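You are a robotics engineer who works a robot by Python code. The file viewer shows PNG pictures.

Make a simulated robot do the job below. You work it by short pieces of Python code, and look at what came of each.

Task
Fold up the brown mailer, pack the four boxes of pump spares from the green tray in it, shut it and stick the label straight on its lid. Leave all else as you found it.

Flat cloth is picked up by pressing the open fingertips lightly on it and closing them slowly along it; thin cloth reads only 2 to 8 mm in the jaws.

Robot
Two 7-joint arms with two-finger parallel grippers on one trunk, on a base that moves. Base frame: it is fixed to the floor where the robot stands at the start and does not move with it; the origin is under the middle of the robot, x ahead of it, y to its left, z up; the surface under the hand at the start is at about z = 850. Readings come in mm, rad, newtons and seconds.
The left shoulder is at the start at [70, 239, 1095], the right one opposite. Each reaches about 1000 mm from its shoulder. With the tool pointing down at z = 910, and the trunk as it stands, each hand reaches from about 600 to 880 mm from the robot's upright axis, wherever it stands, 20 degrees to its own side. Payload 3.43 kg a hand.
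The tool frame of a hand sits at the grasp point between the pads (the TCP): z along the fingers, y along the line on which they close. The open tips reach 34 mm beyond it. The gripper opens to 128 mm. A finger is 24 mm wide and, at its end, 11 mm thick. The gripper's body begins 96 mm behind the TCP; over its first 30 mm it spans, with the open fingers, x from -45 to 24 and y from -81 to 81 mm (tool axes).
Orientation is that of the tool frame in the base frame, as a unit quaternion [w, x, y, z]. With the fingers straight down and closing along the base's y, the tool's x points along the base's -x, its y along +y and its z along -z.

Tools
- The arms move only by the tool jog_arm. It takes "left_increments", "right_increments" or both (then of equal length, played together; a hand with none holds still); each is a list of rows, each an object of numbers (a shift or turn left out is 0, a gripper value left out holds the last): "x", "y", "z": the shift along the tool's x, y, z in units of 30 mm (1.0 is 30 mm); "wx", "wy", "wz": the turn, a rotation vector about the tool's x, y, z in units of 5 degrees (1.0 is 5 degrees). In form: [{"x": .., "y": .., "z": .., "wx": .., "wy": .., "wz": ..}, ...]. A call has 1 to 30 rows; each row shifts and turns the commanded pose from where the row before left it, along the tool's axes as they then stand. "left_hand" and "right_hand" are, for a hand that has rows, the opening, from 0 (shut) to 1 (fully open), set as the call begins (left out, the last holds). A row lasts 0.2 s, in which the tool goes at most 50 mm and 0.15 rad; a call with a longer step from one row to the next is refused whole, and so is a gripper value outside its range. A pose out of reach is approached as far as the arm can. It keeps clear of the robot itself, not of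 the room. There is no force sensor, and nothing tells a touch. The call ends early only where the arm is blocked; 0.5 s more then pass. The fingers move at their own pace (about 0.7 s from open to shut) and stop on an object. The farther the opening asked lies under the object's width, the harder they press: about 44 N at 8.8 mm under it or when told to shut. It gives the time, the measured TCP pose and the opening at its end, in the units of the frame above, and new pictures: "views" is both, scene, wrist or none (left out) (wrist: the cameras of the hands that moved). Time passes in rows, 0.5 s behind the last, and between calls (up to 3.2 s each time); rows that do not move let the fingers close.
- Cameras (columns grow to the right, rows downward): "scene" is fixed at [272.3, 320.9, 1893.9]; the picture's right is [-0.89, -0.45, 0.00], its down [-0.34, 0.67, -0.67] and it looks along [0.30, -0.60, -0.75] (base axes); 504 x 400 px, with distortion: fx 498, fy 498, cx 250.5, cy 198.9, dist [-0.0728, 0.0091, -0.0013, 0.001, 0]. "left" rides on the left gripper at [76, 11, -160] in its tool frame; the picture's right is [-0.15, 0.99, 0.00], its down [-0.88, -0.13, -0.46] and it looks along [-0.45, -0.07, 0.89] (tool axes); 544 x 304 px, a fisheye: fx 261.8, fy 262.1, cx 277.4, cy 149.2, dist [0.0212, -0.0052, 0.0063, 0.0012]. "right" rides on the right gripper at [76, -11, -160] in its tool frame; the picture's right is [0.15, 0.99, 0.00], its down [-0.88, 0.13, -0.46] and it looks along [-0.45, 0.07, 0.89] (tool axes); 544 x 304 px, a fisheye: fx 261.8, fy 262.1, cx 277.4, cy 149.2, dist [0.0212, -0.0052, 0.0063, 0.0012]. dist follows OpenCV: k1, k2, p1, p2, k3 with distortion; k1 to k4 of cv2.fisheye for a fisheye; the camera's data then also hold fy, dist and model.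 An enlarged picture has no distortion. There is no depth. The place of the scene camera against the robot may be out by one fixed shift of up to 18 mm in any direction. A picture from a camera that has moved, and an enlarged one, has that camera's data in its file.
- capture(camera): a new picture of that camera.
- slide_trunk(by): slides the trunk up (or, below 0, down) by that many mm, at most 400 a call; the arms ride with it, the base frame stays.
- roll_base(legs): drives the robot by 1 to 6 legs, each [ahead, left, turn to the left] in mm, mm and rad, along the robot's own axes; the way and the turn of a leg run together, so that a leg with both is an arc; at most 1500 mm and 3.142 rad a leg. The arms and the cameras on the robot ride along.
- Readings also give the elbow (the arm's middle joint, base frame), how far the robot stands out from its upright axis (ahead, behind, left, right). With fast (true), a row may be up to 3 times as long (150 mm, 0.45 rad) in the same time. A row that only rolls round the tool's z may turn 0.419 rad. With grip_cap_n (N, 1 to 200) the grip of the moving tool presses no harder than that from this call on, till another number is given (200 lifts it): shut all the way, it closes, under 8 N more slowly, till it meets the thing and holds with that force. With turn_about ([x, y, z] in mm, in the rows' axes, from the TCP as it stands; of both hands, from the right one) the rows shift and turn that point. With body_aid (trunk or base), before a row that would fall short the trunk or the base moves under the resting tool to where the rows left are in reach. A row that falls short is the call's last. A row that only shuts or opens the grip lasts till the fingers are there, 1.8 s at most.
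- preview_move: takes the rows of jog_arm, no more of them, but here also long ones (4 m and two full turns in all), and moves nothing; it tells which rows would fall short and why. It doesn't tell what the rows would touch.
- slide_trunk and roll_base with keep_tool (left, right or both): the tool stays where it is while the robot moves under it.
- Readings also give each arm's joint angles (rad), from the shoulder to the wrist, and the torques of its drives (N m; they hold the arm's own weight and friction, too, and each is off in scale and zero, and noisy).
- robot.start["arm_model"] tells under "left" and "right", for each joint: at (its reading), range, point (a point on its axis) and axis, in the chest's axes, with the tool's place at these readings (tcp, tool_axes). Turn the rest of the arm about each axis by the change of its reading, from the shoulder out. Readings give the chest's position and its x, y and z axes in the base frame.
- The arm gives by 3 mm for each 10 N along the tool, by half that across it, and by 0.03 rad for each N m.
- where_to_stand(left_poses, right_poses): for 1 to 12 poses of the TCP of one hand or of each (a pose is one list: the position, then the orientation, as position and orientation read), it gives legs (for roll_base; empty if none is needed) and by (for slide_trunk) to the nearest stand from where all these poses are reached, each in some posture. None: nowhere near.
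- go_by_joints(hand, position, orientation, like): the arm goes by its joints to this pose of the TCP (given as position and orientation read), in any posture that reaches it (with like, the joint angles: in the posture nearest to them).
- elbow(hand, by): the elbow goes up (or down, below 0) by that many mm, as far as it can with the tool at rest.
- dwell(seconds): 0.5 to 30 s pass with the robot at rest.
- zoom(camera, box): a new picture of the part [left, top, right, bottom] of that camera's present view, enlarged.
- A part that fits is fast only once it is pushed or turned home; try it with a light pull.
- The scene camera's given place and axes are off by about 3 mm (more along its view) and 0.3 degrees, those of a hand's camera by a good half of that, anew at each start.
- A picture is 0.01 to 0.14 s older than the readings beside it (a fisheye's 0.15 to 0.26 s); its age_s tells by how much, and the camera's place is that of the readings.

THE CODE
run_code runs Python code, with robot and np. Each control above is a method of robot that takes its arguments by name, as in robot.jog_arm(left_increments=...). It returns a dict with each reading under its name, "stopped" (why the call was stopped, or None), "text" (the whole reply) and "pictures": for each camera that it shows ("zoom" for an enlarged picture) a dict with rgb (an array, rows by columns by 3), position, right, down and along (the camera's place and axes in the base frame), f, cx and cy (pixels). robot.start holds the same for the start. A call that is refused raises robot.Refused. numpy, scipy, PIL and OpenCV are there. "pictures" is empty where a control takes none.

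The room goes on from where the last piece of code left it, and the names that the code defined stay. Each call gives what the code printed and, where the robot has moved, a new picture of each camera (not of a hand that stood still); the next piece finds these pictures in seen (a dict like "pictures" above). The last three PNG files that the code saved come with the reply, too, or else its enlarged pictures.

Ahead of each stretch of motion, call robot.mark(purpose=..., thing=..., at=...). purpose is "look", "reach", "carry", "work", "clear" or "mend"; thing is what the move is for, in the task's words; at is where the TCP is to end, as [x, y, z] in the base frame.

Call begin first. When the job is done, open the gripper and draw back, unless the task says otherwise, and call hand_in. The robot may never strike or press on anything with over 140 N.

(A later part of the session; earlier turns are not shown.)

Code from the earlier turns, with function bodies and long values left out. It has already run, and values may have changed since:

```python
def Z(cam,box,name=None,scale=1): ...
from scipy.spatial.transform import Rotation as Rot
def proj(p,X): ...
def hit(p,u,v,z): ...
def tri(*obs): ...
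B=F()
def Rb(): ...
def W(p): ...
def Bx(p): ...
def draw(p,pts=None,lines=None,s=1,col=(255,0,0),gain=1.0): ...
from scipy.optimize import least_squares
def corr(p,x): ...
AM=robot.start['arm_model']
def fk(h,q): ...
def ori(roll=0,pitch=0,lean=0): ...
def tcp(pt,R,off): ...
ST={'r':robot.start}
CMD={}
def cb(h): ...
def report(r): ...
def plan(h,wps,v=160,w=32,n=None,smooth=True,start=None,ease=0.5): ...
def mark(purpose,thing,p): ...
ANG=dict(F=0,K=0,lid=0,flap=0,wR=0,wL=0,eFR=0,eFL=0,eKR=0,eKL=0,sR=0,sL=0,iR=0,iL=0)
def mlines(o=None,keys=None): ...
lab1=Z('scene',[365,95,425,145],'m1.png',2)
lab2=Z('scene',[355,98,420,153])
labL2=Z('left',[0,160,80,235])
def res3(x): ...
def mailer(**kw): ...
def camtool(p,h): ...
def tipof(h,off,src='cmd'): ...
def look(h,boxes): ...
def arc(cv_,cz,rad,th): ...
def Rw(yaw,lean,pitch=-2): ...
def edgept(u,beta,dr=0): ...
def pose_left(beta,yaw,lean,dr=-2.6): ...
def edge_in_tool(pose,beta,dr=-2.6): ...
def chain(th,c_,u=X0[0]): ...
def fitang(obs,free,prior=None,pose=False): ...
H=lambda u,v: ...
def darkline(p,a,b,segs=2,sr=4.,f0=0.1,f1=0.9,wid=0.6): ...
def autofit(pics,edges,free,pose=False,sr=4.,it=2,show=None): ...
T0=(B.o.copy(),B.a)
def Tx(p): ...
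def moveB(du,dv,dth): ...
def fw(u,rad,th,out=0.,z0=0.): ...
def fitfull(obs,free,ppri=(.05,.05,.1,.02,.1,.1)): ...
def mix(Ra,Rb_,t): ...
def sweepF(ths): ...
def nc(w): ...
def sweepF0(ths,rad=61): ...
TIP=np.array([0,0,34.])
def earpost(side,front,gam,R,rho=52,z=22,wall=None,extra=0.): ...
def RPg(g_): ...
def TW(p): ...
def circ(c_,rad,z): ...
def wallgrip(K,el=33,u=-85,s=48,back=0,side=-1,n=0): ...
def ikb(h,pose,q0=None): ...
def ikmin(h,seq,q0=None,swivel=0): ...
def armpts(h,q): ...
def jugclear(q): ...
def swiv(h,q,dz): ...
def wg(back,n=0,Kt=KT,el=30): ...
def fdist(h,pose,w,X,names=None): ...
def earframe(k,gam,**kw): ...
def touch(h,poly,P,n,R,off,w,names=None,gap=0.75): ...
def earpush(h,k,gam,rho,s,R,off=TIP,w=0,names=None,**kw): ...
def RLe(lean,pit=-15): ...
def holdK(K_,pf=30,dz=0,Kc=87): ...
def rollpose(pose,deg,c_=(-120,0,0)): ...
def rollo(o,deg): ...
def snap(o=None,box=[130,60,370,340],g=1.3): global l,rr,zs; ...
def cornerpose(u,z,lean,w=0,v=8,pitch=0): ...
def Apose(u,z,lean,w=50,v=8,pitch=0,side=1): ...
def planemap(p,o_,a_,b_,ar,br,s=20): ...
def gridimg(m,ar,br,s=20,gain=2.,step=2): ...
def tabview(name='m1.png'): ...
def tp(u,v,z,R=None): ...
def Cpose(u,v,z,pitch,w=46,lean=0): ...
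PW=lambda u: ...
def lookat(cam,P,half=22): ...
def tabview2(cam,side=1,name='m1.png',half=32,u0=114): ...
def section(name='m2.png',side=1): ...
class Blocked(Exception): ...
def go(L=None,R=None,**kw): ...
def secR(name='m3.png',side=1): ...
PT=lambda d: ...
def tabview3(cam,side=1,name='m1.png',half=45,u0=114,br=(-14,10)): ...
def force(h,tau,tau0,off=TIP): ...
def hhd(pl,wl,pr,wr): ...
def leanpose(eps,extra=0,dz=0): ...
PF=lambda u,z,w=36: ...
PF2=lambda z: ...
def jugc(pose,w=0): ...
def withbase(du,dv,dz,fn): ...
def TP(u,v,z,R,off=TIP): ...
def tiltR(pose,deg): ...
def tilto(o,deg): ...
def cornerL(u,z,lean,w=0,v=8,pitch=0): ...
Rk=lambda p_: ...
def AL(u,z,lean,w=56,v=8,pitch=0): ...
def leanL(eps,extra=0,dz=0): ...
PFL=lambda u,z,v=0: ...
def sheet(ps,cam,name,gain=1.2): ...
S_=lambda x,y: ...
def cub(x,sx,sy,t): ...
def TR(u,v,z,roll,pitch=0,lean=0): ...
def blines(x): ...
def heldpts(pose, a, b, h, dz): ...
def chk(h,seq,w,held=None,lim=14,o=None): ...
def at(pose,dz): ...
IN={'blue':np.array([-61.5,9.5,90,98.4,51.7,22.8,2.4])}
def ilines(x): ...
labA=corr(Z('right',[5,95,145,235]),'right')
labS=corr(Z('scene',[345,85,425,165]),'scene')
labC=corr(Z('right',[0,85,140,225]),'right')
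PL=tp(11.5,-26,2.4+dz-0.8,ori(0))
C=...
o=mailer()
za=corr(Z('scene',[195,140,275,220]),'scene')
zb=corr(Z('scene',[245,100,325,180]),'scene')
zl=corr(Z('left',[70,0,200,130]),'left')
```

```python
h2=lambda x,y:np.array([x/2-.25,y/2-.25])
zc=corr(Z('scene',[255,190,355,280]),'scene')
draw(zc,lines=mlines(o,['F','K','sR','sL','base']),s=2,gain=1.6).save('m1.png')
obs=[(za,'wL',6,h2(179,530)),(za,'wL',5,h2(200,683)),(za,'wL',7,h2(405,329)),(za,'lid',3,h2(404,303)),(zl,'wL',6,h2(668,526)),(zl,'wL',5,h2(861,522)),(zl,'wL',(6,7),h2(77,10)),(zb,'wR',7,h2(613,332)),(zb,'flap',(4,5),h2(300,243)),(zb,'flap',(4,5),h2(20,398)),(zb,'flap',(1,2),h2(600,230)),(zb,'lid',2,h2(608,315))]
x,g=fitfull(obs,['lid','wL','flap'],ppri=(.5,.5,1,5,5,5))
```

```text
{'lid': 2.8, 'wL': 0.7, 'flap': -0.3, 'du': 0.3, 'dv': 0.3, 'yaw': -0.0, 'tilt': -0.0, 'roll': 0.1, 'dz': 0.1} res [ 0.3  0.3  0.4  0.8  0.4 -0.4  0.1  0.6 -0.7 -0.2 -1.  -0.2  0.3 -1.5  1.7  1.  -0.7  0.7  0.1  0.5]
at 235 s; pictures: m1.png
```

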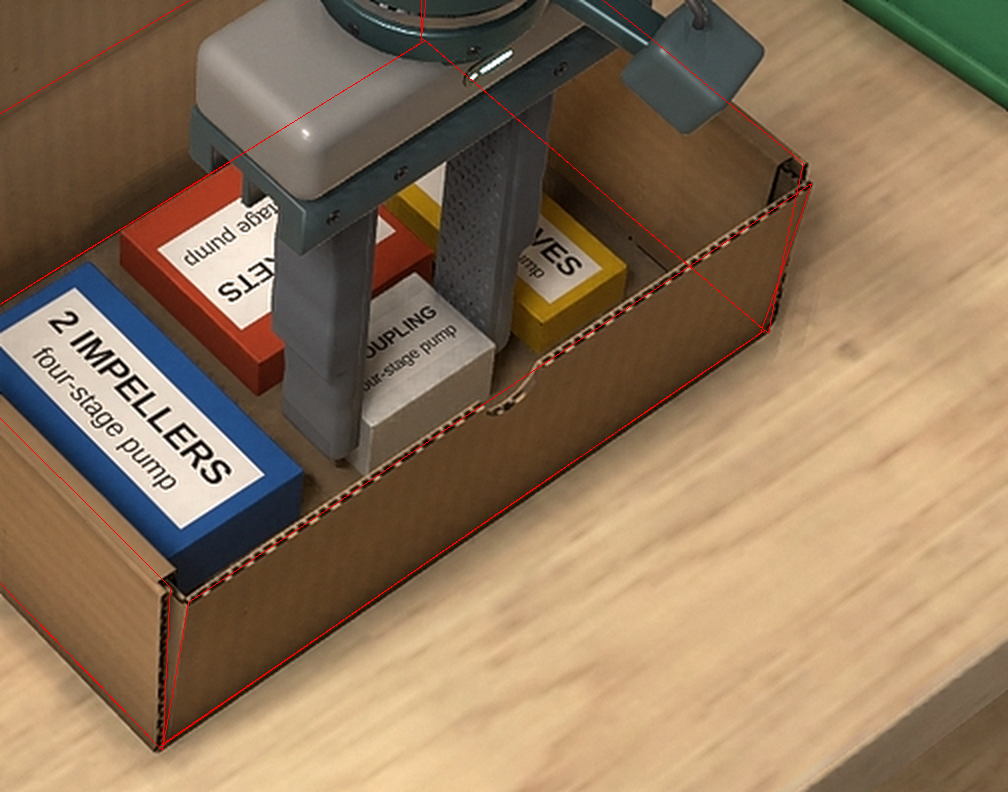

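```python
ANG['lid']=2.8
for n_,p_ in(('lab1',lab1),('lab2',lab2),('labL2',labL2),('labA',labA),('labC',labC),('labS',labS)): print(n_,p_['rgb'].shape,Tx(p_['position']),p_['f'])
draw(lab1,s=2,gain=1.5).save('m1.png'); draw(lab2,s=2,gain=1.5).save('m2.png'); draw(labC,s=2,gain=1.8).save('m3.png')
```

```text
lab1 (396, 504, 3) [-441.5 -574.5 1043.7] 3872.3
lab2 (396, 504, 3) [-441.5 -574.5 1043.7] 3531.0
labL2 (544, 544, 3) [  30.7 -116.3  389.2] 639.2
labA (544, 544, 3) [420.5 -87.6 237.9] 471.3
labC (544, 544, 3) [421.5 -86.9 205.4] 462.2
labS (396, 504, 3) [-444.7 -579.9 1032.9] 2427.8
at 235 s; pictures: m1.png, m2.png, m3.png
```

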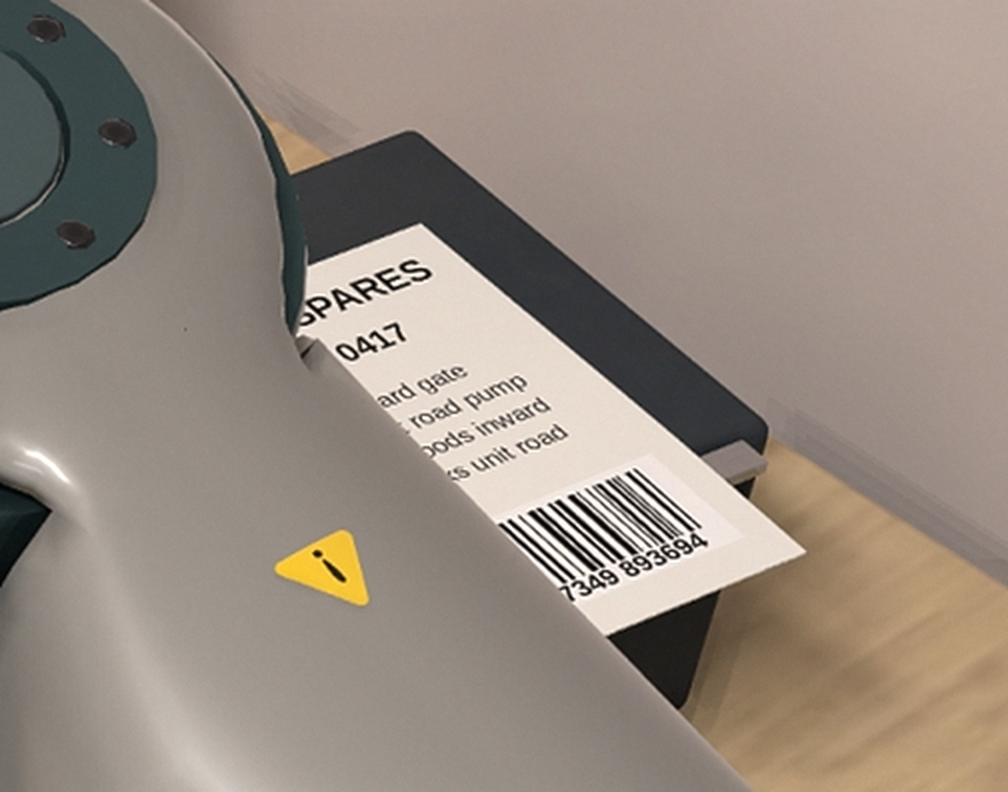

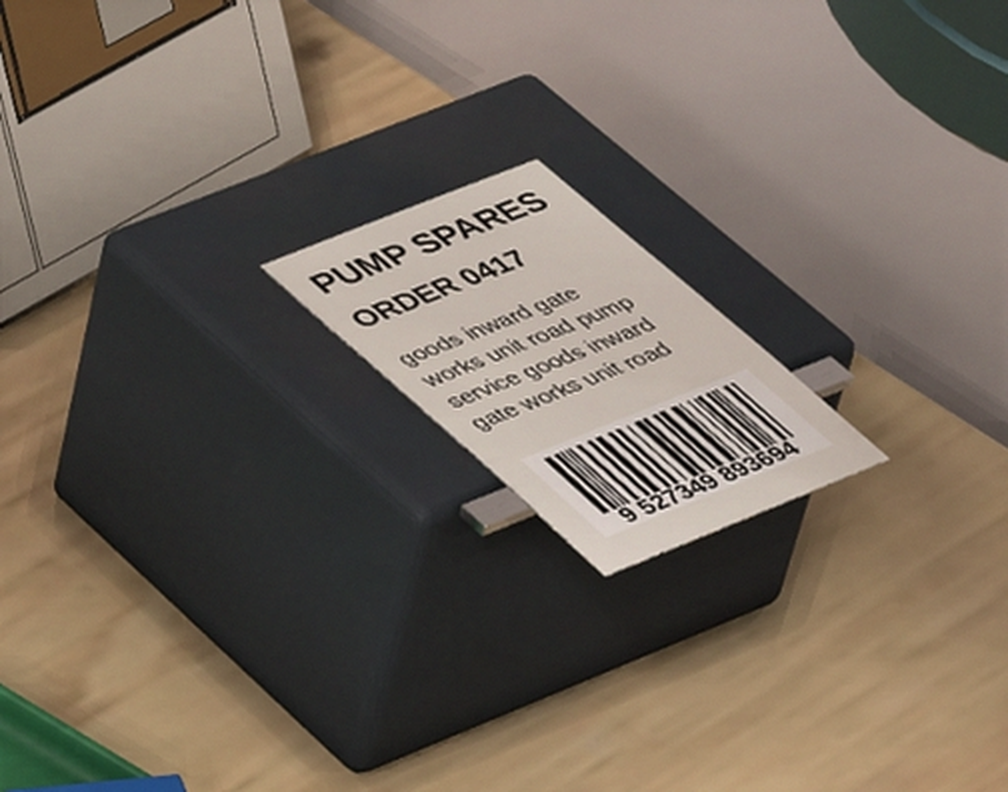

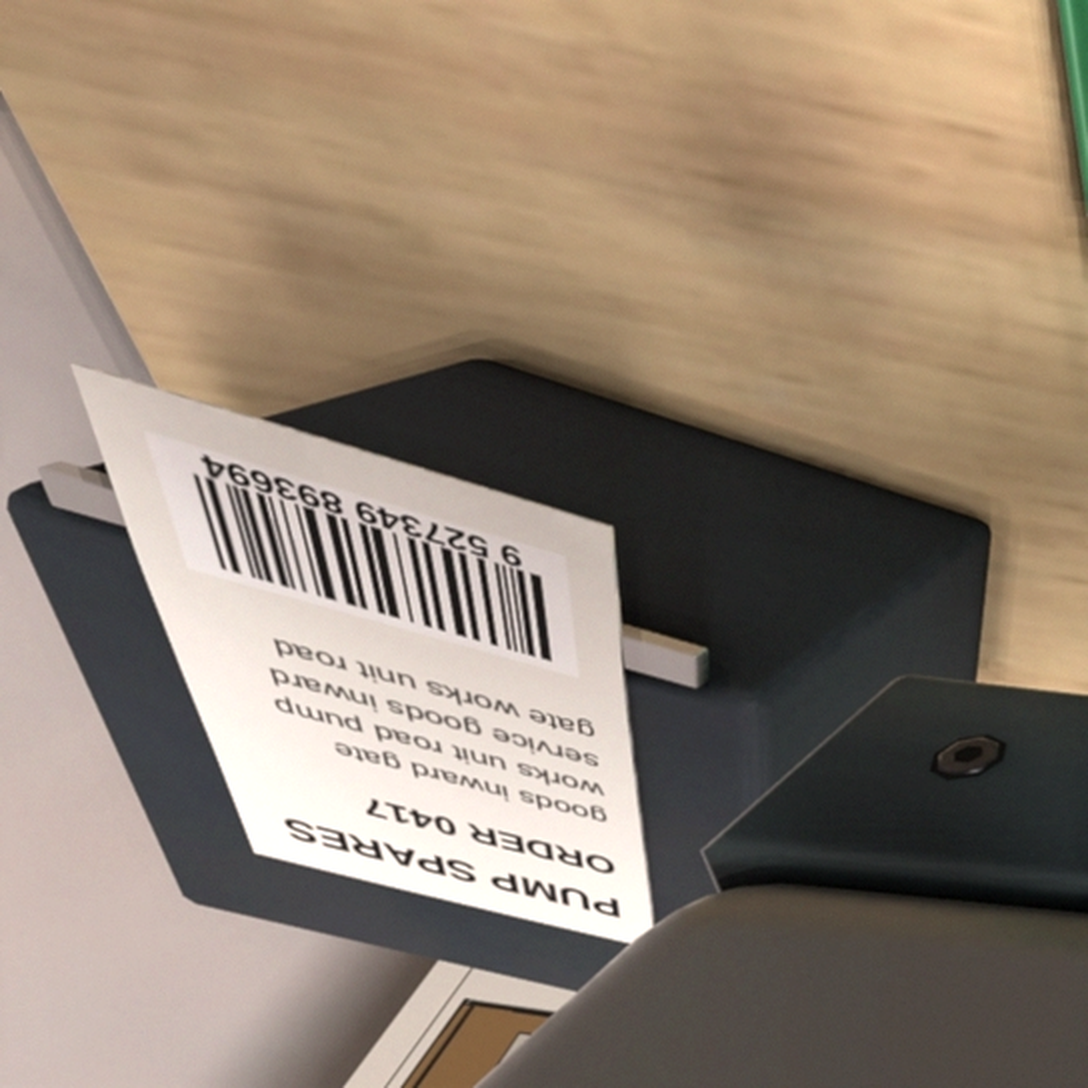

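```python
l2=corr(lab2,'scene')
def T3(*ob):
    X,res=tri(*[(p,*h2(x,y)) for p,x,y in ob]); return Tx(X),res.round(1)
LP={'nearR':T3((l2,889,461),(labA,300,241),(labC,71,364)),'nearL':T3((l2,606,577),(labA,748,384),(labC,613,526)),'farR':T3((l2,537,159),(labA,404,687),(labC,254,854)),
'barL':T3((l2,482,525),(labA,812,502),(labC,700,652)),'barR':T3((l2,852,373),(labA,262,338),(labC,41,473)),'dFR':T3((l2,527,73),(labA,335,736),(labC,185,900)),'dNLb':T3((l2,358,772),(labA,1040,406),(labC,990,524)),'dNRb':T3((l2,779,598),(labA,585,254),(labC,478,359))}
for k,v in LP.items(): print(k,v)
zt=LP['farR'][0][2]; print('farL',Tx(hit(l2,*h2(261,264),TW([0,0,zt])[2])))
print(np.linalg.norm(LP['nearR'][0]-LP['nearL'][0]),np.linalg.norm(LP['nearR'][0]-LP['farR'][0]))
```

```text
nearR (array([659.9,  16.3,  62.8]), array([0.7, 1.3, 0.7]))
nearL (array([564.7,  17.2,  79.3]), array([2.1, 0.8, 1.3]))
farR (array([669.7, 125.7,  70.5]), array([2.3, 1.5, 0.8]))
barL (array([563.3,  47.4,  72.8]), array([2.6, 1.4, 1.4]))
barR (array([678.5,  41.3,  61.3]), array([1. , 1.4, 0.9]))
dFR (array([694.9, 149.3,  68.4]), array([1.7, 1.4, 0.4]))
dNLb (array([549.1,  51.1,  11.2]), array([1.1, 0.4, 0.8]))
dNRb (array([682.8,  45. ,  -9.4]), array([2.6, 2.1, 0.6]))
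farL [597.8 138.1  70.5]
96.64746374912166 110.16585462589053
at 235 s; pictures: none, as the robot has not moved
```

```python
def labgeo(x):
    u,v,yw,w,ln,zn,zf,da,d0,d1,dh=x[:11]; c,s=np.cos(np.radians(yw)),np.sin(np.radians(yw))
    P=lambda a,b,z:np.array([u+c*a-s*b,v+s*a+c*b,z])
    return dict(nearR=P(w/2,0,zn),nearL=P(-w/2,0,zn),farR=P(w/2,ln,zf),farL=P(-w/2,ln,zf),dNLb=P(-da/2,d0,1),dNRb=P(da/2,d0,1),dFLb=P(-da/2,d1,1),dFR=P(da/2,d1,dh),dFL=P(-da/2,d1,dh),dNR=P(da/2,d0,dh),dNL=P(-da/2,d0,dh))
LO=[(l2,'nearR',889,461,1),(labA,'nearR',300,241,1),(labC,'nearR',71,364,1),(l2,'nearL',606,577,1),(labA,'nearL',748,384,1),(labC,'nearL',613,526,1),(l2,'farR',537,159,1),(labA,'farR',404,687,1),(labC,'farR',254,854,1),(l2,'farL',261,264,1),
(l2,'dFR',527,71,.5),(labA,'dFR',334,738,.5),(labC,'dFR',183,902,.5),(l2,'dNLb',358,775,.5),(labA,'dNLb',1042,405,.5),(labC,'dNLb',992,523,.5),(l2,'dNRb',780,600,.5),(labA,'dNRb',585,252,.5),(labC,'dNRb',478,357,.5),(l2,'dFLb',54,494,.5),(l2,'dFL',106,233,.5),(l2,'dNR',856,343,.5),(labA,'dNR',226,360,.5),(labC,'dNR',5,498,.5)]
def flab(x):
    g=labgeo(x); r=[]
    for p,k,a,b,wt in LO:
        X=TW(g[k])+(x[11:14] if p is l2 else 0); r+=list((proj(p,X)-h2(a,b))/p['f']*np.linalg.norm(X-p['position'])*wt)
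    return r+list(x[11:14]*0.3)
s=least_squares(flab,[610,20,-4,76,110,70,70,115,25,140,68,0,0,0]); LX=s.x; print(LX.round(1)); print(np.round(s.fun,1))
print(np.sqrt(np.diag(np.linalg.inv(s.jac.T@s.jac))).round(1))
for k,v in labgeo(LX).items(): print(k,v.round(1))
```

```text
[606.5  15.3  -9.4  75.2 113.   73.1  74.1 115.9  33.3 139.5  72.4  -1.5  -1.1   3.5]
[-0.3 -0.2  0.1 -0.4 -0.  -0.6  0.1 -0.4 -0.4  0.4  0.4  0.5 -0.1  0.6 -0.2 -0.1  0.2  0.7  0.2  0.6  0.3  0.4  0.4 -0.7  0.7  0.6 -0.1 -0.4 -0.5  0.5  0.2
  0.4 -0.6 -0.2 -0.2  0.3  0.3  0.3  0.2 -0.6  0.3  0.1 -0.2  0.1 -0.6 -0.6 -0.9 -0.5 -0.4 -0.3  1. ]
[0.7 0.5 0.3 0.6 0.9 0.6 0.6 1.  0.7 1.2 0.6 0.5 2.5 2. ]
nearR [643.6   9.1  73.1]
nearL [569.4  21.4  73.1]
farR [662.  120.6  74.1]
farL [587.9 132.9  74.1]
dNLb [554.8  57.6   1. ]
dNRb [669.1  38.6   1. ]
dFLb [572.1 162.4   1. ]
dFR [686.4 143.5  72.4]
dFL [572.1 162.4  72.4]
dNR [669.1  38.6  72.4]
dNL [554.8  57.6  72.4]
at 235 s; pictures: none, as the robot has not moved
```

```python
HG=np.array([0,83.5,77.6]); LL=148.4
def ea(ps): p=np.radians(ps); return np.array([0,-np.sin(p),np.cos(p)])
def nn(ps): return ea(ps+90)
def frame(x,z): x=np.array(x,float); z=np.array(z,float); return np.stack([x,np.cross(z,x),z],1)
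def wingpose(s,ps,ph,a=103,d=40,off=0):
    w=s*np.array([1.,0,0])*np.cos(np.radians(ph))+nn(ps)*np.sin(np.radians(ph))
    R=frame(-w,-ea(ps)); return tcp(HG+[s*109.6+s*off,0,0]+a*ea(ps)+d*w,R,TIP),R
def flappose(ps,ph,r=40,ut=88,be=0,off=0):
    f=ea(ps+ph); b=np.radians(be); z=np.array([-np.cos(b),0,0])-f*np.sin(b); x=-f*np.cos(b)+np.array([np.sin(b),0,0]); R=frame(x,z)
    return tcp(HG+LL*ea(ps)+r*f+[ut,0,0]+off*nn(ps+ph),R,TIP),R
def labR(yaw,pitch,cam):  # cam=-1: camera to the left
    return Rot.from_euler('z',yaw,degrees=True).as_matrix()@ori(90*cam,pitch)
def labpick(pitch=80,cam=-1,ov=18,dz=0):
    yw=LX[2]; c,s=np.cos(np.radians(yw)),np.sin(np.radians(yw))
    return TP(LX[0]-s*ov,LX[1]+c*ov,73.3+dz,labR(yw,pitch,cam))
def interp(wps,start,n=12):
    return plan('right',wps,n=n,start=start,ease=0)
def T1seq(s,ps0=-2.6,ps1=58): return [wingpose(s,ps0,p) for p in np.linspace(0,90,7)]+[wingpose(s,p,90) for p in np.linspace(ps0,ps1,7)[1:]]
def summary(h,name,seq,q0):
    o_=ikmin(h,seq,q0); Q=np.array([a for a,b in o_]); rg=np.array(AM[h]['range']); m=np.minimum(Q-rg[:,0],rg[:,1]-Q).min(0)
    E=np.array([armpts(h,q)[1] for q in Q])
    print('  %-8s err %.0f margin %.2f(J%d) qend'%(name,max(b for a,b in o_),m.min(),m.argmin()+1),Q[-1].round(2),'elb',E[-1].round(),'umax' if h=='right' else 'jug',round(E[:,0].max()) if h=='right' else round(min(jugclear(q) for q in Q)))
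    return Q[-1]
def trial(d_):
    q=summary('left','L toT1',interp([wingpose(-1,-2.6,0)],cb('left')),None); q=summary('left','L T1',T1seq(-1),q)
    q=summary('right','R toT1',interp([wingpose(1,-2.6,0)],cb('right')),None); q=summary('right','R T1',T1seq(1),q)
    q=summary('right','R toA',interp([wingpose(1,58,90,a=160),flappose(58,0,ut=130)],wingpose(1,58,90)),q)
    q=summary('right','R A',[flappose(58+7*t,95*t) for t in np.linspace(0,1,10)],q)
    q=summary('right','R toLab',interp([labpick()],flappose(65,95,ut=130)),q)
    q=summary('right','R place',interp([tp(0,-30,96,labR(0,81,-1))],labpick()),q)
for dv,dz in((0,0),(0,200),(-120,0),(-120,150),(-200,0)):
    print('dv',dv,'dz',dz); withbase(0,dv,dz,trial)
```

```text
dv 0 dz 0
  L toT1   err 0 margin 0.44(J3) qend [ 2.1  0.1 -2.1  1.3 -0.9  1.3 -0.6] elb [-281. -104.  526.] jug 216
  L T1     err 164 margin 0.00(J2) qend [ 2.2 -0.4 -2.4  2.3  0.9 -1.3 -0.2] elb [ -78. -172.  557.] jug 223
  R toT1   err 0 margin 0.44(J6) qend [ 1.9  0.7 -1.9  1.5 -1.3  1.6 -0.8] elb [ 476. -166.  454.] umax 479
  R T1     err 105 margin 0.00(J4) qend [ 1.8  1.  -2.3  2.5 -2.9  1.5  2. ] elb [ 551. -222.  374.] umax 553
  R toA    err 191 margin 0.00(J4) qend [ 1.8  1.3 -2.3  1.8  0.2  1.2 -0. ] elb [ 621. -347.  347.] umax 640
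  R A      err 0 margin 0.27(J3) qend [ 1.4  1.2 -1.9  1.7  0.1  1.1 -1.9] elb [ 605. -314.  288.] umax 617
  R toLab  err 88 margin 0.00(J3) qend [ 2.7  2.2 -2.6  2.  -2.8  0.4 -0.9] elb [ 561. -572.   96.] umax 645
  R place  err 433 margin 0.00(J1) qend [ 3.   2.6 -2.6  2.5 -2.9  1.4 -1. ] elb [ 464. -520.  -12.] umax 522
dv 0 dz 200
  L toT1   err 0 margin 0.32(J3) qend [ 1.8  0.1 -2.2  1.3 -1.1  1.1 -0.5] elb [-272.  -65.  607.] jug 289
  L T1     err 3 margin 0.00(J3) qend [ 1.6 -0.3 -2.6  2.  -2.6  1.6  2.8] elb [-112.  -88.  509.] jug 307
  R toT1   err 0 margin 0.55(J3) qend [ 1.6  0.7 -1.9  1.5 -1.5  1.3 -0.8] elb [ 480. -149.  539.] umax 480
  R T1     err 232 margin 0.00(J5) qend [ 1.1  0.9 -2.1  2.4 -2.9  1.5  1.9] elb [ 541. -242.  402.] umax 549
  R toA    err 243 margin 0.00(J4) qend [ 0.7  1.1 -1.4  1.4 -0.1  1.3 -0.1] elb [ 585. -336.  378.] umax 629
  R A      err 0 margin 0.66(J6) qend [ 0.5  0.9 -1.   1.2 -0.4  1.4 -1.8] elb [ 531. -339.  286.] umax 579
  R toLab  err 0 margin 0.00(J7) qend [-0.3  0.6  0.2  1.5 -1.   0.1 -3. ] elb [ 477. -545.  201.] umax 625
  R place  err 4 margin 0.00(J7) qend [ 0.5  0.7 -1.6  2.1 -1.  -1.5 -3. ] elb [ 454. -332.  215.] umax 515
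dv -120 dz 0
  L toT1   err 0 margin 0.25(J2) qend [ 1.8 -0.1 -2.1  0.5 -0.9  1.6 -1. ] elb [-172. -200.  431.] jug 227
  L T1     err 2 margin 0.00(J3) qend [ 2.2 -0.3 -2.6  2.  -2.4  1.1  2.8] elb [-105. -276.  556.] jug 240
  R toT1   err 0 margin 0.38(J6) qend [ 1.9  0.5 -1.9  0.9 -1.2  1.6 -1.2] elb [ 370. -219.  435.] umax 406
  R T1     err 4 margin 0.00(J5) qend [ 1.8  0.9 -2.2  2.3 -2.9  1.2  1.9] elb [ 533. -322.  386.] umax 533
  R toA    err 0 margin 0.02(J4) qend [ 1.5  1.1 -1.9  1.4  0.1  1.3  0.1] elb [ 578. -379.  305.] umax 610
  R A      err 0 margin 0.70(J3) qend [ 1.1  1.  -1.5  1.3 -0.1  1.3 -1.6] elb [ 553. -367.  223.] umax 575
  R toLab  err 4 margin 0.00(J5) qend [ 0.   1.   0.   1.7 -2.9  0.4 -0.9] elb [ 569. -567.   96.] umax 637
  R place  err 54 margin 0.00(J2) qend [ 0.1 -0.4  0.1  2.3 -2.9  0.9 -2.2] elb [  52. -554.  -57.] umax 547
dv -120 dz 150
  L toT1   err 0 margin 0.28(J2) qend [ 1.7 -0.1 -2.1  0.6 -1.   1.4 -1. ] elb [-189. -187.  508.] jug 268
  L T1     err 0 margin 0.00(J3) qend [ 1.8 -0.2 -2.6  1.9 -2.6  1.3  2.7] elb [-144. -199.  534.] jug 291
  R toT1   err 0 margin 0.57(J6) qend [ 1.6  0.5 -1.9  0.9 -1.3  1.4 -1.2] elb [ 382. -211.  503.] umax 396
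  R T1     err 126 margin 0.00(J5) qend [ 1.4  0.9 -2.1  2.2 -2.9  1.2  1.9] elb [ 522. -316.  412.] umax 522
  R toA    err 130 margin 0.00(J5) qend [ 1.   0.9 -1.5  1.1 -0.1  1.4  0.1] elb [ 539. -367.  339.] umax 604
  R A      err 0 margin 0.52(J6) qend [ 0.8  0.7 -1.1  0.9 -0.3  1.5 -1.7] elb [ 481. -359.  258.] umax 536
  R toLab  err 0 margin 0.55(J6) qend [ 0.3  1.1 -0.9  1.4 -1.1 -0.5 -2.3] elb [ 590. -516.  298.] umax 613
  R place  err 1 margin 0.00(J7) qend [ 0.7  0.7 -1.6  2.  -0.7 -1.4 -3. ] elb [ 447. -367.  217.] umax 590
dv -200 dz 0
  L toT1   err 73 margin 0.02(J4) qend [ 1.7 -0.3 -2.1  0.1 -0.9  1.7 -1.2] elb [-122. -287.  390.] jug 215
  L T1     err 75 margin 0.00(J3) qend [ 2.1 -0.2 -2.6  1.8 -2.4  1.   2.5] elb [-150. -322.  527.] jug 266
  R toT1   err 35 margin 0.13(J4) qend [ 1.7  0.1 -1.9  0.2 -1.2  1.7 -1.6] elb [ 245. -263.  399.] umax 347
  R T1     err 1709 margin 0.00(J1) qend [ 1.8 -0.4 -0.9  0.  -0.5  2.  -3. ] elb [  22. -316.  438.] umax 281
  R toA    err 1063 margin 0.00(J3) qend [ 1.5  0.8 -2.   1.  -2.9 -1.5 -3. ] elb [ 516. -382.  307.] umax 545
  R A      err 559 margin 0.00(J4) qend [ 1.2  0.1 -1.8  0.  -2.9 -2.  -3. ] elb [ 201. -289.  176.] umax 519
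  R toLab  err 1442 margin 0.00(J2) qend [ 0.5  1.1 -0.6  1.5 -0.2 -0.3  3. ] elb [ 592. -562.  172.] umax 617
  R place  err 0 margin 0.00(J7) qend [ 0.6  0.5 -0.9  2.1 -0.4 -1.2  2.7] elb [ 409. -449.   37.] umax 590
at 235 s; pictures: none, as the robot has not moved
```

```python
def wingpose(s,ps,ph,a=103,d=42,off=0,ga=0,back=0):
    w=s*np.array([1.,0,0])*np.cos(np.radians(ph))+nn(ps)*np.sin(np.radians(ph)); g_=np.radians(ga)
    z=-ea(ps)*np.cos(g_)+w*np.sin(g_); x=-w*np.cos(g_)-ea(ps)*np.sin(g_)
    R=frame(x,z); return tcp(HG+[s*109.6+s*off,0,0]+a*ea(ps)+d*w-back*z,R,TIP),R
def T1seq(s,ps0=-2.6,ps1=58,**k): return [wingpose(s,ps0,p,**k) for p in np.linspace(0,90,7)]+[wingpose(s,p,90,**k) for p in np.linspace(ps0,ps1,7)[1:]]
def trial2(ps1,ga,d):
    k=dict(ga=ga,d=d)
    q=summary('left','L toT1',interp([wingpose(-1,-2.6,0,**k)],cb('left')),None); q=summary('left','L T1',T1seq(-1,ps1=ps1,**k)+[wingpose(-1,ps1,90,back=50,**k)],q)
    q=summary('right','R toT1',interp([wingpose(1,-2.6,0,**k)],cb('right')),None); q=summary('right','R T1',T1seq(1,ps1=ps1,**k)+[wingpose(1,ps1,90,back=50,**k)],q)
    q=summary('right','R toA',interp([flappose(ps1,0,ut=130)],wingpose(1,ps1,90,back=50,**k)),q)
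    q=summary('right','R A',[flappose(ps1+(65-ps1)*t,95*t) for t in np.linspace(0,1,10)],q)
for a_ in((35,0,42),(35,10,50),(42,10,50)):
    print(a_); trial2(*a_)
for dv,dz in((0,120),(-80,60)):
    print('dv',dv,'dz',dz); withbase(0,dv,dz,lambda d_:trial2(38,8,48))
r_=ST['r']; print([armpts(h,np.array(r_[h+'_joint angles'])).round() for h in('left','right')])
```

```text
(35, 0, 42)
  L toT1   err 0 margin 0.44(J3) qend [ 2.1  0.1 -2.1  1.3 -0.9  1.3 -0.6] elb [-283. -104.  526.] jug 216
  L T1     err 147 margin 0.00(J1) qend [ 3.  -0.4 -2.6  2.2 -0.6 -0.   1.4] elb [ -81. -394.  713.] jug 223
  R toT1   err 0 margin 0.44(J6) qend [ 1.9  0.7 -1.9  1.5 -1.3  1.6 -0.8] elb [ 477. -167.  454.] umax 480
  R T1     err 9 margin 0.00(J4) qend [ 2.2  1.  -2.1  2.5 -2.   1.3  1.6] elb [ 553. -268.  486.] umax 553
  R toA    err 0 margin 0.07(J4) qend [ 1.7  1.3 -2.   1.6  0.1  1.2  0.6] elb [ 614. -327.  340.] umax 615
  R A      err 0 margin 0.58(J3) qend [ 1.1  1.2 -1.7  1.7  0.   1.1 -1.8] elb [ 608. -330.  262.] umax 618
(35, 10, 50)
  L toT1   err 0 margin 0.40(J3) qend [ 2.1  0.  -2.2  1.2 -0.9  1.4 -0.6] elb [-241. -106.  528.] jug 217
  L T1     err 30 margin 0.00(J2) qend [ 2.7 -0.3 -2.5  2.1 -1.   0.4  1.6] elb [-118. -301.  693.] jug 234
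  R toT1   err 0 margin 0.37(J6) qend [ 2.   0.7 -1.9  1.5 -1.4  1.6 -0.8] elb [ 454. -154.  465.] umax 465
  R T1     err 0 margin 0.12(J4) qend [ 2.2  0.9 -2.1  2.4 -1.7  1.2  1.4] elb [ 545. -263.  497.] umax 545
  R toA    err 0 margin 0.20(J4) qend [ 1.6  1.3 -1.9  1.6  0.1  1.2  0.6] elb [ 614. -328.  337.] umax 614
  R A      err 0 margin 0.62(J3) qend [ 1.1  1.2 -1.6  1.7  0.   1.1 -1.8] elb [ 608. -331.  260.] umax 619
(42, 10, 50)
  L toT1   err 0 margin 0.40(J3) qend [ 2.1  0.  -2.2  1.2 -0.9  1.4 -0.6] elb [-241. -106.  528.] jug 217
  L T1     err 136 margin 0.00(J2) qend [ 2.9 -0.4 -2.6  2.2 -0.7  0.   1.4] elb [ -81. -381.  709.] jug 234
  R toT1   err 0 margin 0.37(J6) qend [ 2.   0.7 -1.9  1.5 -1.4  1.6 -0.8] elb [ 454. -154.  465.] umax 465
  R T1     err 9 margin 0.00(J4) qend [ 2.2  1.  -2.1  2.5 -2.   1.2  1.6] elb [ 553. -265.  482.] umax 553
  R toA    err 0 margin 0.06(J4) qend [ 1.7  1.3 -2.   1.7  0.1  1.2  0.5] elb [ 618. -339.  337.] umax 621
  R A      err 0 margin 0.56(J3) qend [ 1.2  1.2 -1.7  1.7  0.1  1.1 -1.8] elb [ 608. -328.  266.] umax 619
dv 0 dz 120
  L toT1   err 0 margin 0.35(J3) qend [ 1.9  0.  -2.2  1.3 -1.1  1.2 -0.5] elb [-246.  -79.  582.] jug 278
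  L T1     err 20 margin 0.00(J3) qend [ 2.4 -0.3 -2.5  2.2 -2.   0.6  2.6] elb [-107. -190.  721.] jug 298
  R toT1   err 0 margin 0.51(J6) qend [ 1.8  0.7 -1.9  1.6 -1.5  1.5 -0.7] elb [ 466. -143.  513.] umax 467
  R T1     err 0 margin 0.02(J4) qend [ 1.8  1.  -2.   2.5 -2.3  1.3  1.6] elb [ 555. -229.  503.] umax 555
  R toA    err 0 margin 0.09(J4) qend [ 1.3  1.2 -1.8  1.5  0.1  1.2  0.4] elb [ 601. -309.  396.] umax 613
  R A      err 0 margin 0.75(J3) qend [ 0.8  1.1 -1.4  1.5 -0.1  1.2 -1.9] elb [ 577. -320.  296.] umax 600
dv -80 dz 60
  L toT1   err 0 margin 0.31(J2) qend [ 1.9 -0.1 -2.2  0.8 -1.   1.5 -0.8] elb [-202. -158.  504.] jug 254
  L T1     err 4 margin 0.00(J3) qend [ 2.4 -0.2 -2.5  2.  -1.6  0.5  2.1] elb [-145. -275.  686.] jug 270
  R toT1   err 0 margin 0.44(J6) qend [ 1.8  0.5 -1.9  1.2 -1.4  1.6 -1. ] elb [ 406. -191.  479.] umax 425
  R T1     err 0 margin 0.25(J4) qend [ 2.   0.9 -2.1  2.3 -2.   1.1  1.5] elb [ 533. -300.  508.] umax 533
  R toA    err 0 margin 0.33(J4) qend [ 1.4  1.1 -1.8  1.3  0.1  1.3  0.5] elb [ 575. -338.  347.] umax 585
  R A      err 0 margin 0.75(J6) qend [ 0.9  1.  -1.3  1.3 -0.1  1.3 -1.6] elb [ 557. -359.  241.] umax 580
[array([[-264., -489.,  336.],
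       [-458., -162.,  535.],
       [-195.,   37.,  465.]]), array([[ 215., -487.,  337.],
       [ 443., -125.,  378.],
       [ 132.,  -29.,  288.]])]
at 235 s; pictures: none, as the robot has not moved
```

```python
rng=np.random.default_rng(0)
def gik(h,pose,N=14,top=3):
    rg=np.array(AM[h]['range']); sol=[]
    r_=ST['r']; ch=np.array(r_['chest position']); A_=np.array(r_['chest axes']).T
    p=A_.T@(W(pose[0])-ch); R=A_.T@Rb()@pose[1]; mid=rg.mean(1); hw=(rg[:,1]-rg[:,0])/2
    def f(q):
        pp,RR_=fk(h,q)[:2]; return np.r_[(p-pp)/10,Rot.from_matrix(R@RR_.T).as_rotvec()*30,((q-mid)/hw)**3*0.3]
    for i in range(N):
        s=least_squares(f,rng.uniform(rg[:,0]+.2,rg[:,1]-.2),bounds=(rg[:,0],rg[:,1]),max_nfev=60)
        if np.linalg.norm(s.fun[:6])<0.1 and not any(np.abs(s.x-q).max()<0.3 for m,q in sol): sol.append((np.minimum(s.x-rg[:,0],rg[:,1]-s.x).min(),s.x))
    sol.sort(key=lambda t:-t[0]); return sol[:top]
def show(h,name,pose):
    s=gik(h,pose)
    if not s: print('  ',name,'none')
    for m,q in s: print('  ',name,'m %.2f'%m,q.round(2),'elb',armpts(h,q)[1].round())
def trial3(d_):
    for cam in(-1,1):
        show('right','pick cam%+d'%cam,labpick(78,cam)); show('right','place cam%+d'%cam,tp(0,-30,96,labR(0,80,cam)))
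for dv,dz in((0,0),(0,200),(-100,0),(-100,150),(-200,0)):
    print('dv',dv,'dz',dz); withbase(0,dv,dz,trial3)
```

```text
dv 0 dz 0
   pick cam-1 m 0.54 [ 0.1  0.3  0.8  2.  -2.3  1.  -2.1] elb [ 376. -435.  -58.]
   pick cam-1 m 0.54 [ 0.1  1.7 -0.8  2.   2.3  0.7  0.9] elb [ 643. -464.  359.]
   pick cam-1 m 0.54 [-0.1  0.6  0.6  2.   0.8 -0.8  1.4] elb [ 458. -512.  -17.]
   place cam-1 none
   pick cam+1 m 0.54 [-0.   0.4  0.7  2.  -2.3  0.9  1.2] elb [ 411. -472.  -45.]
   pick cam+1 m 0.54 [-0.3  0.8  0.5  2.   0.6 -0.5 -1.3] elb [ 531. -555.   54.]
   pick cam+1 m 0.54 [ 0.2  1.7 -1.   2.  -0.8 -0.7  0.9] elb [ 644. -469.  353.]
   place cam+1 none
dv 0 dz 200
   pick cam-1 m 0.97 [-0.1  1.2 -0.6  1.5  1.9  0.6  1. ] elb [ 603. -478.  353.]
   pick cam-1 m 0.94 [ 0.3  1.3 -1.2  1.5 -1.2 -0.8 -2.1] elb [ 616. -432.  394.]
   pick cam-1 m 0.88 [-0.3  0.7  0.2  1.5 -2.   0.1 -2. ] elb [ 483. -546.  206.]
   place cam-1 m 0.43 [-0.1  0.5 -0.8  2.1  2.1  1.  -0.2] elb [ 393. -500.  146.]
   place cam-1 m 0.38 [-0.4 -0.  -0.2  2.1 -0.7 -0.4  2.1] elb [ 198. -622.  130.]
   place cam-1 m 0.06 [ 0.6  0.7 -1.7  2.1 -0.9 -1.6 -2.9] elb [ 452. -293.  236.]
   pick cam+1 m 0.97 [ 0.1  1.2 -0.9  1.5 -1.2 -0.7  1. ] elb [ 613. -450.  379.]
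   pick cam+1 m 0.91 [ 0.1  1.3 -1.   1.5  1.9  0.7 -2.1] elb [ 614. -445.  384.]
   pick cam+1 m 0.87 [-0.3  0.7  0.2  1.5  0.7 -0.  -1.6] elb [ 492. -546.  214.]
   place cam+1 m 0.43 [-0.3  0.1 -0.4  2.1  2.2  0.5  2.4] elb [ 253. -605.  126.]
   place cam+1 m 0.43 [ 0.   0.6 -1.   2.1 -1.  -1.1 -0.1] elb [ 420. -459.  160.]
   place cam+1 m 0.43 [ 0.4  0.7 -1.5  2.1 -0.9 -1.4  0.1] elb [ 455. -339.  213.]
dv -100 dz 0
   pick cam-1 m 0.76 [ 0.1  0.5  0.5  1.8  0.7 -0.8  1.3] elb [ 441. -504.  -19.]
   pick cam-1 m 0.63 [ 0.4  0.2  0.8  1.8  0.7 -1.1  0.9] elb [ 336. -412.  -36.]
   pick cam-1 m 0.45 [ 0.1  0.6  0.5  1.8 -2.4  0.7 -1.8] elb [ 457. -515.  -11.]
   place cam-1 m 0.16 [ 0.4  0.5 -0.8  2.4  2.7  1.4 -0.6] elb [ 399. -418.  -13.]
   place cam-1 m 0.16 [ 0.1  0.1 -0.4  2.4 -0.4 -1.1  2. ] elb [ 260. -506.  -83.]
   pick cam+1 m 0.76 [-0.   0.9  0.2  1.8  0.5 -0.5 -1.2] elb [ 551. -560.   70.]
   pick cam+1 m 0.76 [ 0.   1.3 -0.2  1.8 -0.2 -0.4 -0. ] elb [ 621. -553.  201.]
   pick cam+1 m 0.76 [ 0.7  1.4 -1.1  1.8 -0.6 -0.5  0.5] elb [ 636. -522.  280.]
   place cam+1 m 0.16 [ 0.2  0.3 -0.6  2.4 -0.5 -1.2 -0.9] elb [ 331. -470.  -60.]
   place cam+1 m 0.16 [ 0.5  0.6 -1.   2.4 -0.5 -1.4 -0.5] elb [ 430. -385.   24.]
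   place cam+1 m 0.15 [ 0.2  0.3 -0.5  2.4  2.7  1.2  2.2] elb [ 309. -482.  -69.]
dv -100 dz 150
   pick cam-1 m 0.97 [ 0.   0.6  0.3  1.5  0.9 -0.3  1.2] elb [ 454. -547.  132.]
   pick cam-1 m 0.83 [ 0.6  1.2 -1.4  1.5 -1.  -0.6 -2.2] elb [ 608. -477.  354.]
   pick cam-1 m 0.75 [ 0.3  1.2 -0.8  1.5  2.1  0.5  0.8] elb [ 599. -511.  310.]
   place cam-1 m 0.47 [ 0.2  0.5 -0.8  2.   2.4  1.  -0.3] elb [ 393. -498.  106.]
   place cam-1 m 0.46 [-0.1  0.1 -0.3  2.  -0.5 -0.6  2.1] elb [ 230. -603.   58.]
   place cam-1 m 0.19 [ 1.   0.6 -1.9  2.  -0.6 -1.6 -2.8] elb [ 440. -292.  271.]
   pick cam+1 m 1.05 [ 0.   1.  -0.3  1.5 -0.9 -0.3  0.4] elb [ 567. -545.  245.]
   pick cam+1 m 1.05 [ 0.3  1.2 -0.8  1.5 -1.  -0.5  0.8] elb [ 599. -512.  309.]
   pick cam+1 m 1.05 [-0.   0.8 -0.1  1.5 -0.3 -0.1 -0.4] elb [ 535. -556.  202.]
   place cam+1 m 0.47 [ 0.1  0.4 -0.8  2.  -0.8 -0.9 -0.4] elb [ 374. -518.   94.]
   place cam+1 m 0.39 [-0.1  0.2 -0.5  2.   2.5  0.7  2.4] elb [ 288. -578.   64.]
dv -200 dz 0
   pick cam-1 m 0.98 [ 0.4  0.6  0.3  1.5  0.7 -0.6  1.4] elb [ 457. -528.   19.]
   pick cam-1 m 0.59 [ 0.6  0.2  0.8  1.5  0.6 -1.   0.7] elb [ 318. -425.   12.]
   pick cam-1 m 0.54 [ 1.3  1.2 -1.8  1.5 -0.6 -0.5 -2.5] elb [ 609. -523.  287.]
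   place cam-1 m 0.43 [ 0.3  0.1 -0.4  2.1 -0.3 -1.   2. ] elb [ 257. -529.  -60.]
   place cam-1 m 0.32 [ 1.5  0.6 -2.1  2.1 -0.2 -1.5 -2.7] elb [ 425. -314.  301.]
   place cam-1 m 0.08 [ 0.5  0.4 -0.7  2.1  2.8  1.2 -0.7] elb [ 371. -475.   -3.]
   pick cam+1 m 1.04 [ 0.3  0.7  0.2  1.5  0.7 -0.6 -1.7] elb [ 480. -540.   32.]
   pick cam+1 m 1.04 [ 0.3  0.8 -0.1  1.5  0.5 -0.5 -1.3] elb [ 531. -559.   76.]
   pick cam+1 m 1.04 [ 0.7  1.2 -0.9  1.5 -0.2 -0.4 -0. ] elb [ 602. -556.  203.]
   place cam+1 m 0.43 [ 0.5  0.4 -0.7  2.1 -0.4 -1.2 -0.7] elb [ 359. -483.  -13.]
   place cam+1 m 0.43 [ 0.7  0.6 -1.   2.1 -0.3 -1.3 -0.4] elb [ 427. -429.   66.]
   place cam+1 m 0.06 [ 0.3  0.2 -0.5  2.1  2.8  1.1  2.2] elb [ 295. -514.  -48.]
at 235 s; pictures: none, as the robot has not moved
```

```python
ps0=-2.6
zq=corr(Z('scene',[198,160,258,220]),'scene'); zq2=corr(Z('scene',[215,130,265,180]),'scene')
O_=HG+1.1*nn(ps0)
ar,br=(-185,-95),(-10,155)
gridimg(planemap(zq,O_,[1,0,0],ea(ps0),ar,br,s=7),ar,br,s=7,gain=1.9,step=10).save('m1.png')
ar,br=(-135,-75),(125,230)
gridimg(planemap(zq2,O_,[1,0,0],ea(ps0),ar,br,s=10),ar,br,s=10,gain=1.9,step=5).save('m2.png')
ar,br=(-185,-95),(-10,135)
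gridimg(planemap(zl,O_,[1,0,0],ea(ps0),ar,br,s=7),ar,br,s=7,gain=1.9,step=10).save('m3.png')
```

```text
at 235 s; pictures: m1.png, m2.png, m3.png
```

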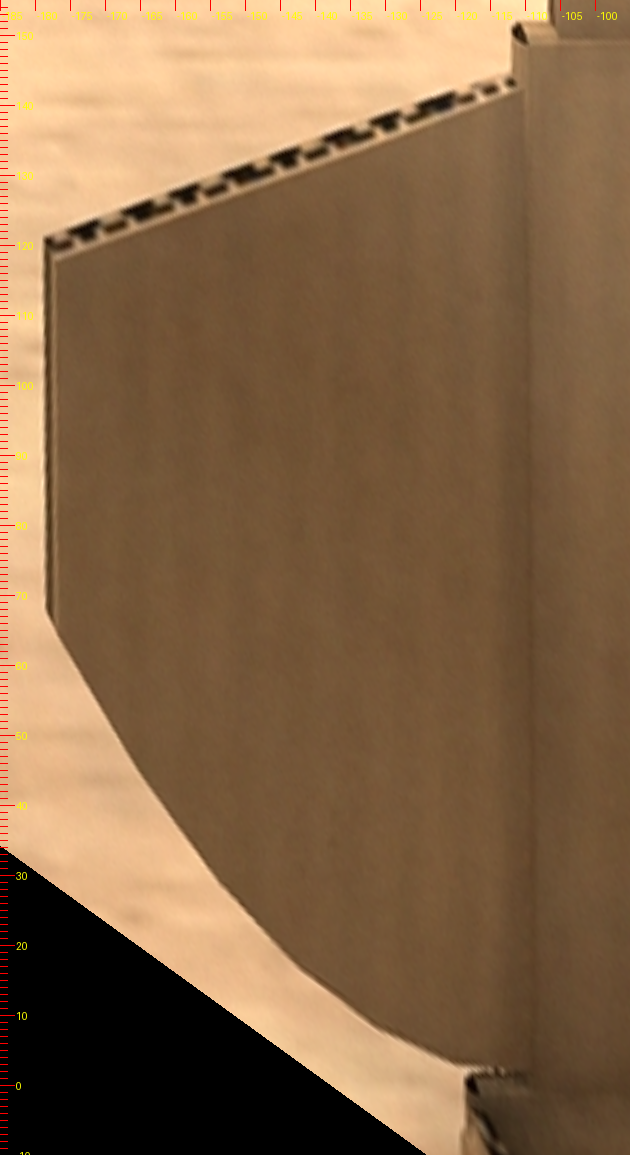

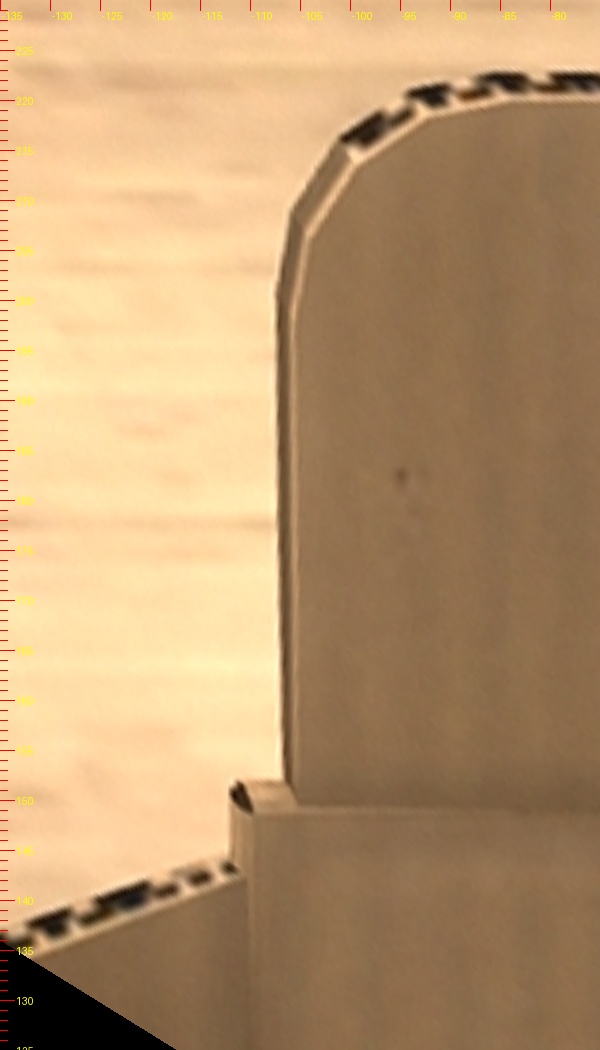

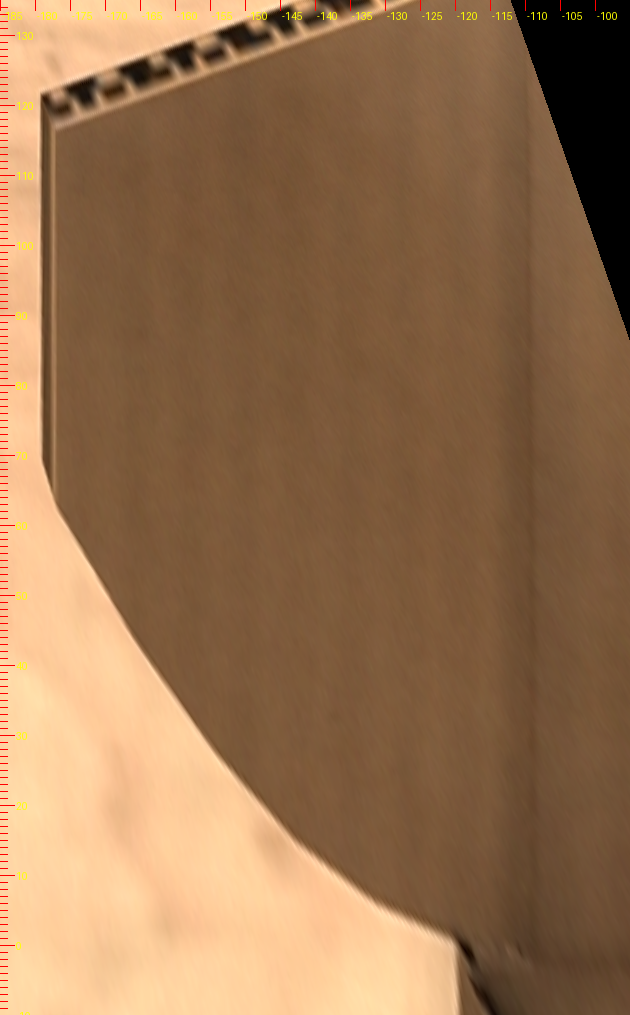

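```python
LL=148.8
KW=dict(ga=8,d=48,a=100)
keys=[('left','T1s',wingpose(-1,-2.6,0,**KW)),('left','T1e',wingpose(-1,36,94,back=32,**KW)),('right','T1s',wingpose(1,-2.6,0,**KW)),('right','T1e',wingpose(1,36,94,back=32,**KW)),('right','As',flappose(36,0)),('right','Ae',flappose(66,96)),('left','press',tp(0,-50,76,ori(30))),('right','pick',labpick(78,1)),('right','place',tp(0,-30,96,labR(0,80,1))),('left','lab',tp(0,50,78,ori(60)))]
def t4(d_):
    for h,n_,p_ in keys:
        s=gik(h,p_,N=8,top=1); print('  ',h[0],n_,*(['m %.2f'%s[0][0],s[0][1].round(1),armpts(h,s[0][1])[1].round()] if s else ['none']))
for du,dv,dz in((0,-100,130),(0,-70,180),(50,-100,130)):
    print(du,dv,dz); withbase(du,dv,dz,t4)
print(ST['r']['robot x, y, heading'], np.degrees(T0[1]), np.degrees(B.a))
```

```text
0 -100 130
   l T1s m 0.33 [ 1.6 -0.1 -1.7  0.7  1.6 -1.6  2.3] [-201. -164.  464.]
   l T1e m 0.59 [ 1.6  0.2 -1.8  1.8  1.  -1.4 -1.3] [-313. -162.  470.]
   r T1s m 0.48 [ 1.7  0.5 -1.8  1.1 -1.5  1.5 -1. ] [ 392. -196.  491.]
   r T1e m 0.40 [ 1.4  0.9 -1.6  2.1 -2.2  1.3  1.3] [ 536. -304.  427.]
   r As m 0.68 [ 0.9  0.9 -1.2  1.2 -0.3  1.3  0.7] [ 535. -346.  312.]
   r Ae m 0.59 [ 0.7  0.8 -1.1  1.  -0.3  1.4 -1.7] [ 507. -364.  244.]
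   l press m 0.29 [ 1.4 -0.1 -1.6  1.2  1.4 -1.5  1.8] [-184. -174.  390.]
   r pick m 1.00 [ 0.2  1.2 -0.7  1.5 -0.9 -0.4  0.7] [ 602. -522.  291.]
   r place m 0.42 [ 0.1  0.4 -0.7  2.1 -0.7 -0.9 -0.5] [ 361. -524.   68.]
   l lab m 0.06 [ 1.4 -0.3 -1.6  0.5 -1.6  1.4 -1.3] [ -91. -201.  398.]
0 -70 180
   l T1s m 0.40 [ 1.5  0.  -1.7  0.9  1.6 -1.6  2.5] [-234. -131.  490.]
   l T1e m 0.57 [ 1.5  0.2 -1.9  1.9 -2.2  1.4  1.9] [-308. -132.  489.]
   r T1s m 0.53 [ 1.6  0.6 -1.8  1.2 -1.6  1.5 -0.9] [ 417. -178.  514.]
   r T1e m 0.35 [ 1.3  0.9 -1.6  2.2 -2.3  1.3  1.4] [ 542. -290.  436.]
   r As m 0.69 [ 0.8  0.9 -1.1  1.2 -0.3  1.3  0.6] [ 539. -336.  341.]
   r Ae m 0.57 [ 0.6  0.8 -1.1  1.  -0.4  1.4 -1.8] [ 500. -351.  271.]
   l press m 0.30 [ 1.3 -0.1 -1.7  1.2  1.3 -1.4  1.9] [-191. -151.  402.]
   r pick m 1.06 [ 0.4  1.2 -1.1  1.5 -1.1 -0.6  1. ] [ 605. -476.  356.]
   r place m 0.49 [ 0.   0.4 -0.8  2.  -0.9 -0.9 -0.3] [ 378. -518.  121.]
   l lab m 0.14 [ 1.3 -0.3 -1.5  0.7  1.3 -1.4  2. ] [-123. -169.  404.]
50 -100 130
   l T1s m 0.44 [ 1.6  0.  -1.8  0.8 -1.4  1.6 -0.8] [-204. -160.  483.]
   l T1e m 0.60 [ 1.6  0.3 -1.8  1.9 -2.1  1.4  1.8] [-311. -171.  479.]
   r T1s m 0.48 [ 1.7  0.4 -1.8  1.1 -1.5  1.5 -0.9] [ 413. -185.  493.]
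   r T1e m 0.41 [ 1.3  0.8 -1.4  2.1  0.9 -1.5 -1.8] [ 550. -275.  388.]
   r As m 0.79 [ 0.9  0.9 -1.1  1.3 -0.3  1.2  0.8] [ 574. -340.  298.]
   r Ae m 0.70 [ 0.7  0.8 -1.   1.2 -0.4  1.3 -1.6] [ 546. -366.  228.]
   l press m 0.41 [ 1.4  0.  -1.7  1.3  1.5 -1.4  1.8] [-186. -166.  399.]
   r pick m 0.89 [ 0.   1.  -0.4  1.6 -0.6 -0.4  0.1] [ 619. -547.  227.]
   r place m 0.46 [ 0.2  0.3 -0.8  2.1 -0.8 -1.  -0.5] [ 384. -498.   64.]
   l lab m 0.25 [ 1.4 -0.2 -1.7  0.8 -1.6  1.4 -1.2] [-118. -175.  403.]
[110.5, -67.1, -0.43] -24.850000000000005 -24.541062602487134
at 235 s; pictures: none, as the robot has not moved
```

```python
def chestT():
    r_=ST['r']; A_=np.array(r_['chest axes']).T; return np.array(r_['chest position']),A_
def ride(fn):
    c0,A0=chestT(); h0=ST['r']['robot x, y, heading'][2]; r_=fn(); ST['r']=r_; c1,A1=chestT(); h1=r_['robot x, y, heading'][2]
    yaw=np.arctan2(A1[1,0],A1[0,0])-np.arctan2(A0[1,0],A0[0,0]); Q=Rot.from_euler('z',yaw).as_matrix()
    for h in CMD: CMD[h]=(c1+Q@(CMD[h][0]-c0),Q@CMD[h][1])
    report(r_); return r_
p=cb('right')[0]
mark('clear','white box of pump spares',p+[0,0,170])
r=go(None,[cb('right')],rw=55)
r=ride(lambda:robot.slide_trunk(by=170))
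mark('reach','lid wings of the mailer',p+[40,-75,170])
r=ride(lambda:robot.roll_base(legs=[[-75,-40,0]]))
print(r['stopped'],r['robot x, y, heading'],r['stands out'])
snap(box=[170,90,380,300])
```

```text
L tcp [-302.6   38.8  227.2] meas-cmd [-0.2 -1.2 -1.7] [-0.5  0.3  0.4] w 40.1 elb [-580. -162.  536.] q [ 2.2  0.5 -2.1  1.7 -1.1  1.3 -1. ]
R tcp [ 12.4 -28.2  46. ] meas-cmd [ 0.9 -2.2 -2.1] [ 0.7 -0.5  0.2] w 55.1 elb [ 322. -133.  375.] q [ 1.7  0.6 -1.9  2.  -1.6  1.3 -1.8]
t 236.7 chest [-151.9 -556.1  335.8]
L tcp [-302.2   40.5  394.7] meas-cmd [-1.  -0.9  0.3] [-0.5  0.4  0.4] w 40.1 elb [-582. -163.  703.] q [ 2.2  0.5 -2.1  1.7 -1.   1.3 -1.1]
R tcp [ 11.2 -27.9 215.4] meas-cmd [-1.5 -3.3  1.8] [ 0.7 -0.6  0.1] w 55.1 elb [ 320. -134.  544.] q [ 1.7  0.6 -1.9  2.  -1.6  1.3 -1.8]
t 239.3 chest [-150.7 -554.6  501.3]
L tcp [-262.5  -34.   394.3] meas-cmd [-2.1 -2.1 -1.4] [-0.5  0.4  0.4] w 40.1 elb [-543. -239.  705.] q [ 2.2  0.5 -2.1  1.7 -1.   1.3 -1. ]
R tcp [  52.3 -101.   214.8] meas-cmd [-1.1 -3.  -0.1] [ 0.6 -0.6  0.1] w 55.1 elb [ 362. -206.  544.] q [ 1.7  0.6 -1.9  2.  -1.6  1.3 -1.8]
t 241.3 chest [-110.2 -628.   502.6]
None [26.2, -73.0, -0.426] [672.0, 299.0, 516.0, 549.0]
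at 241 s; pictures: scene, right, left, m1.png, m2.png, m3.png
```

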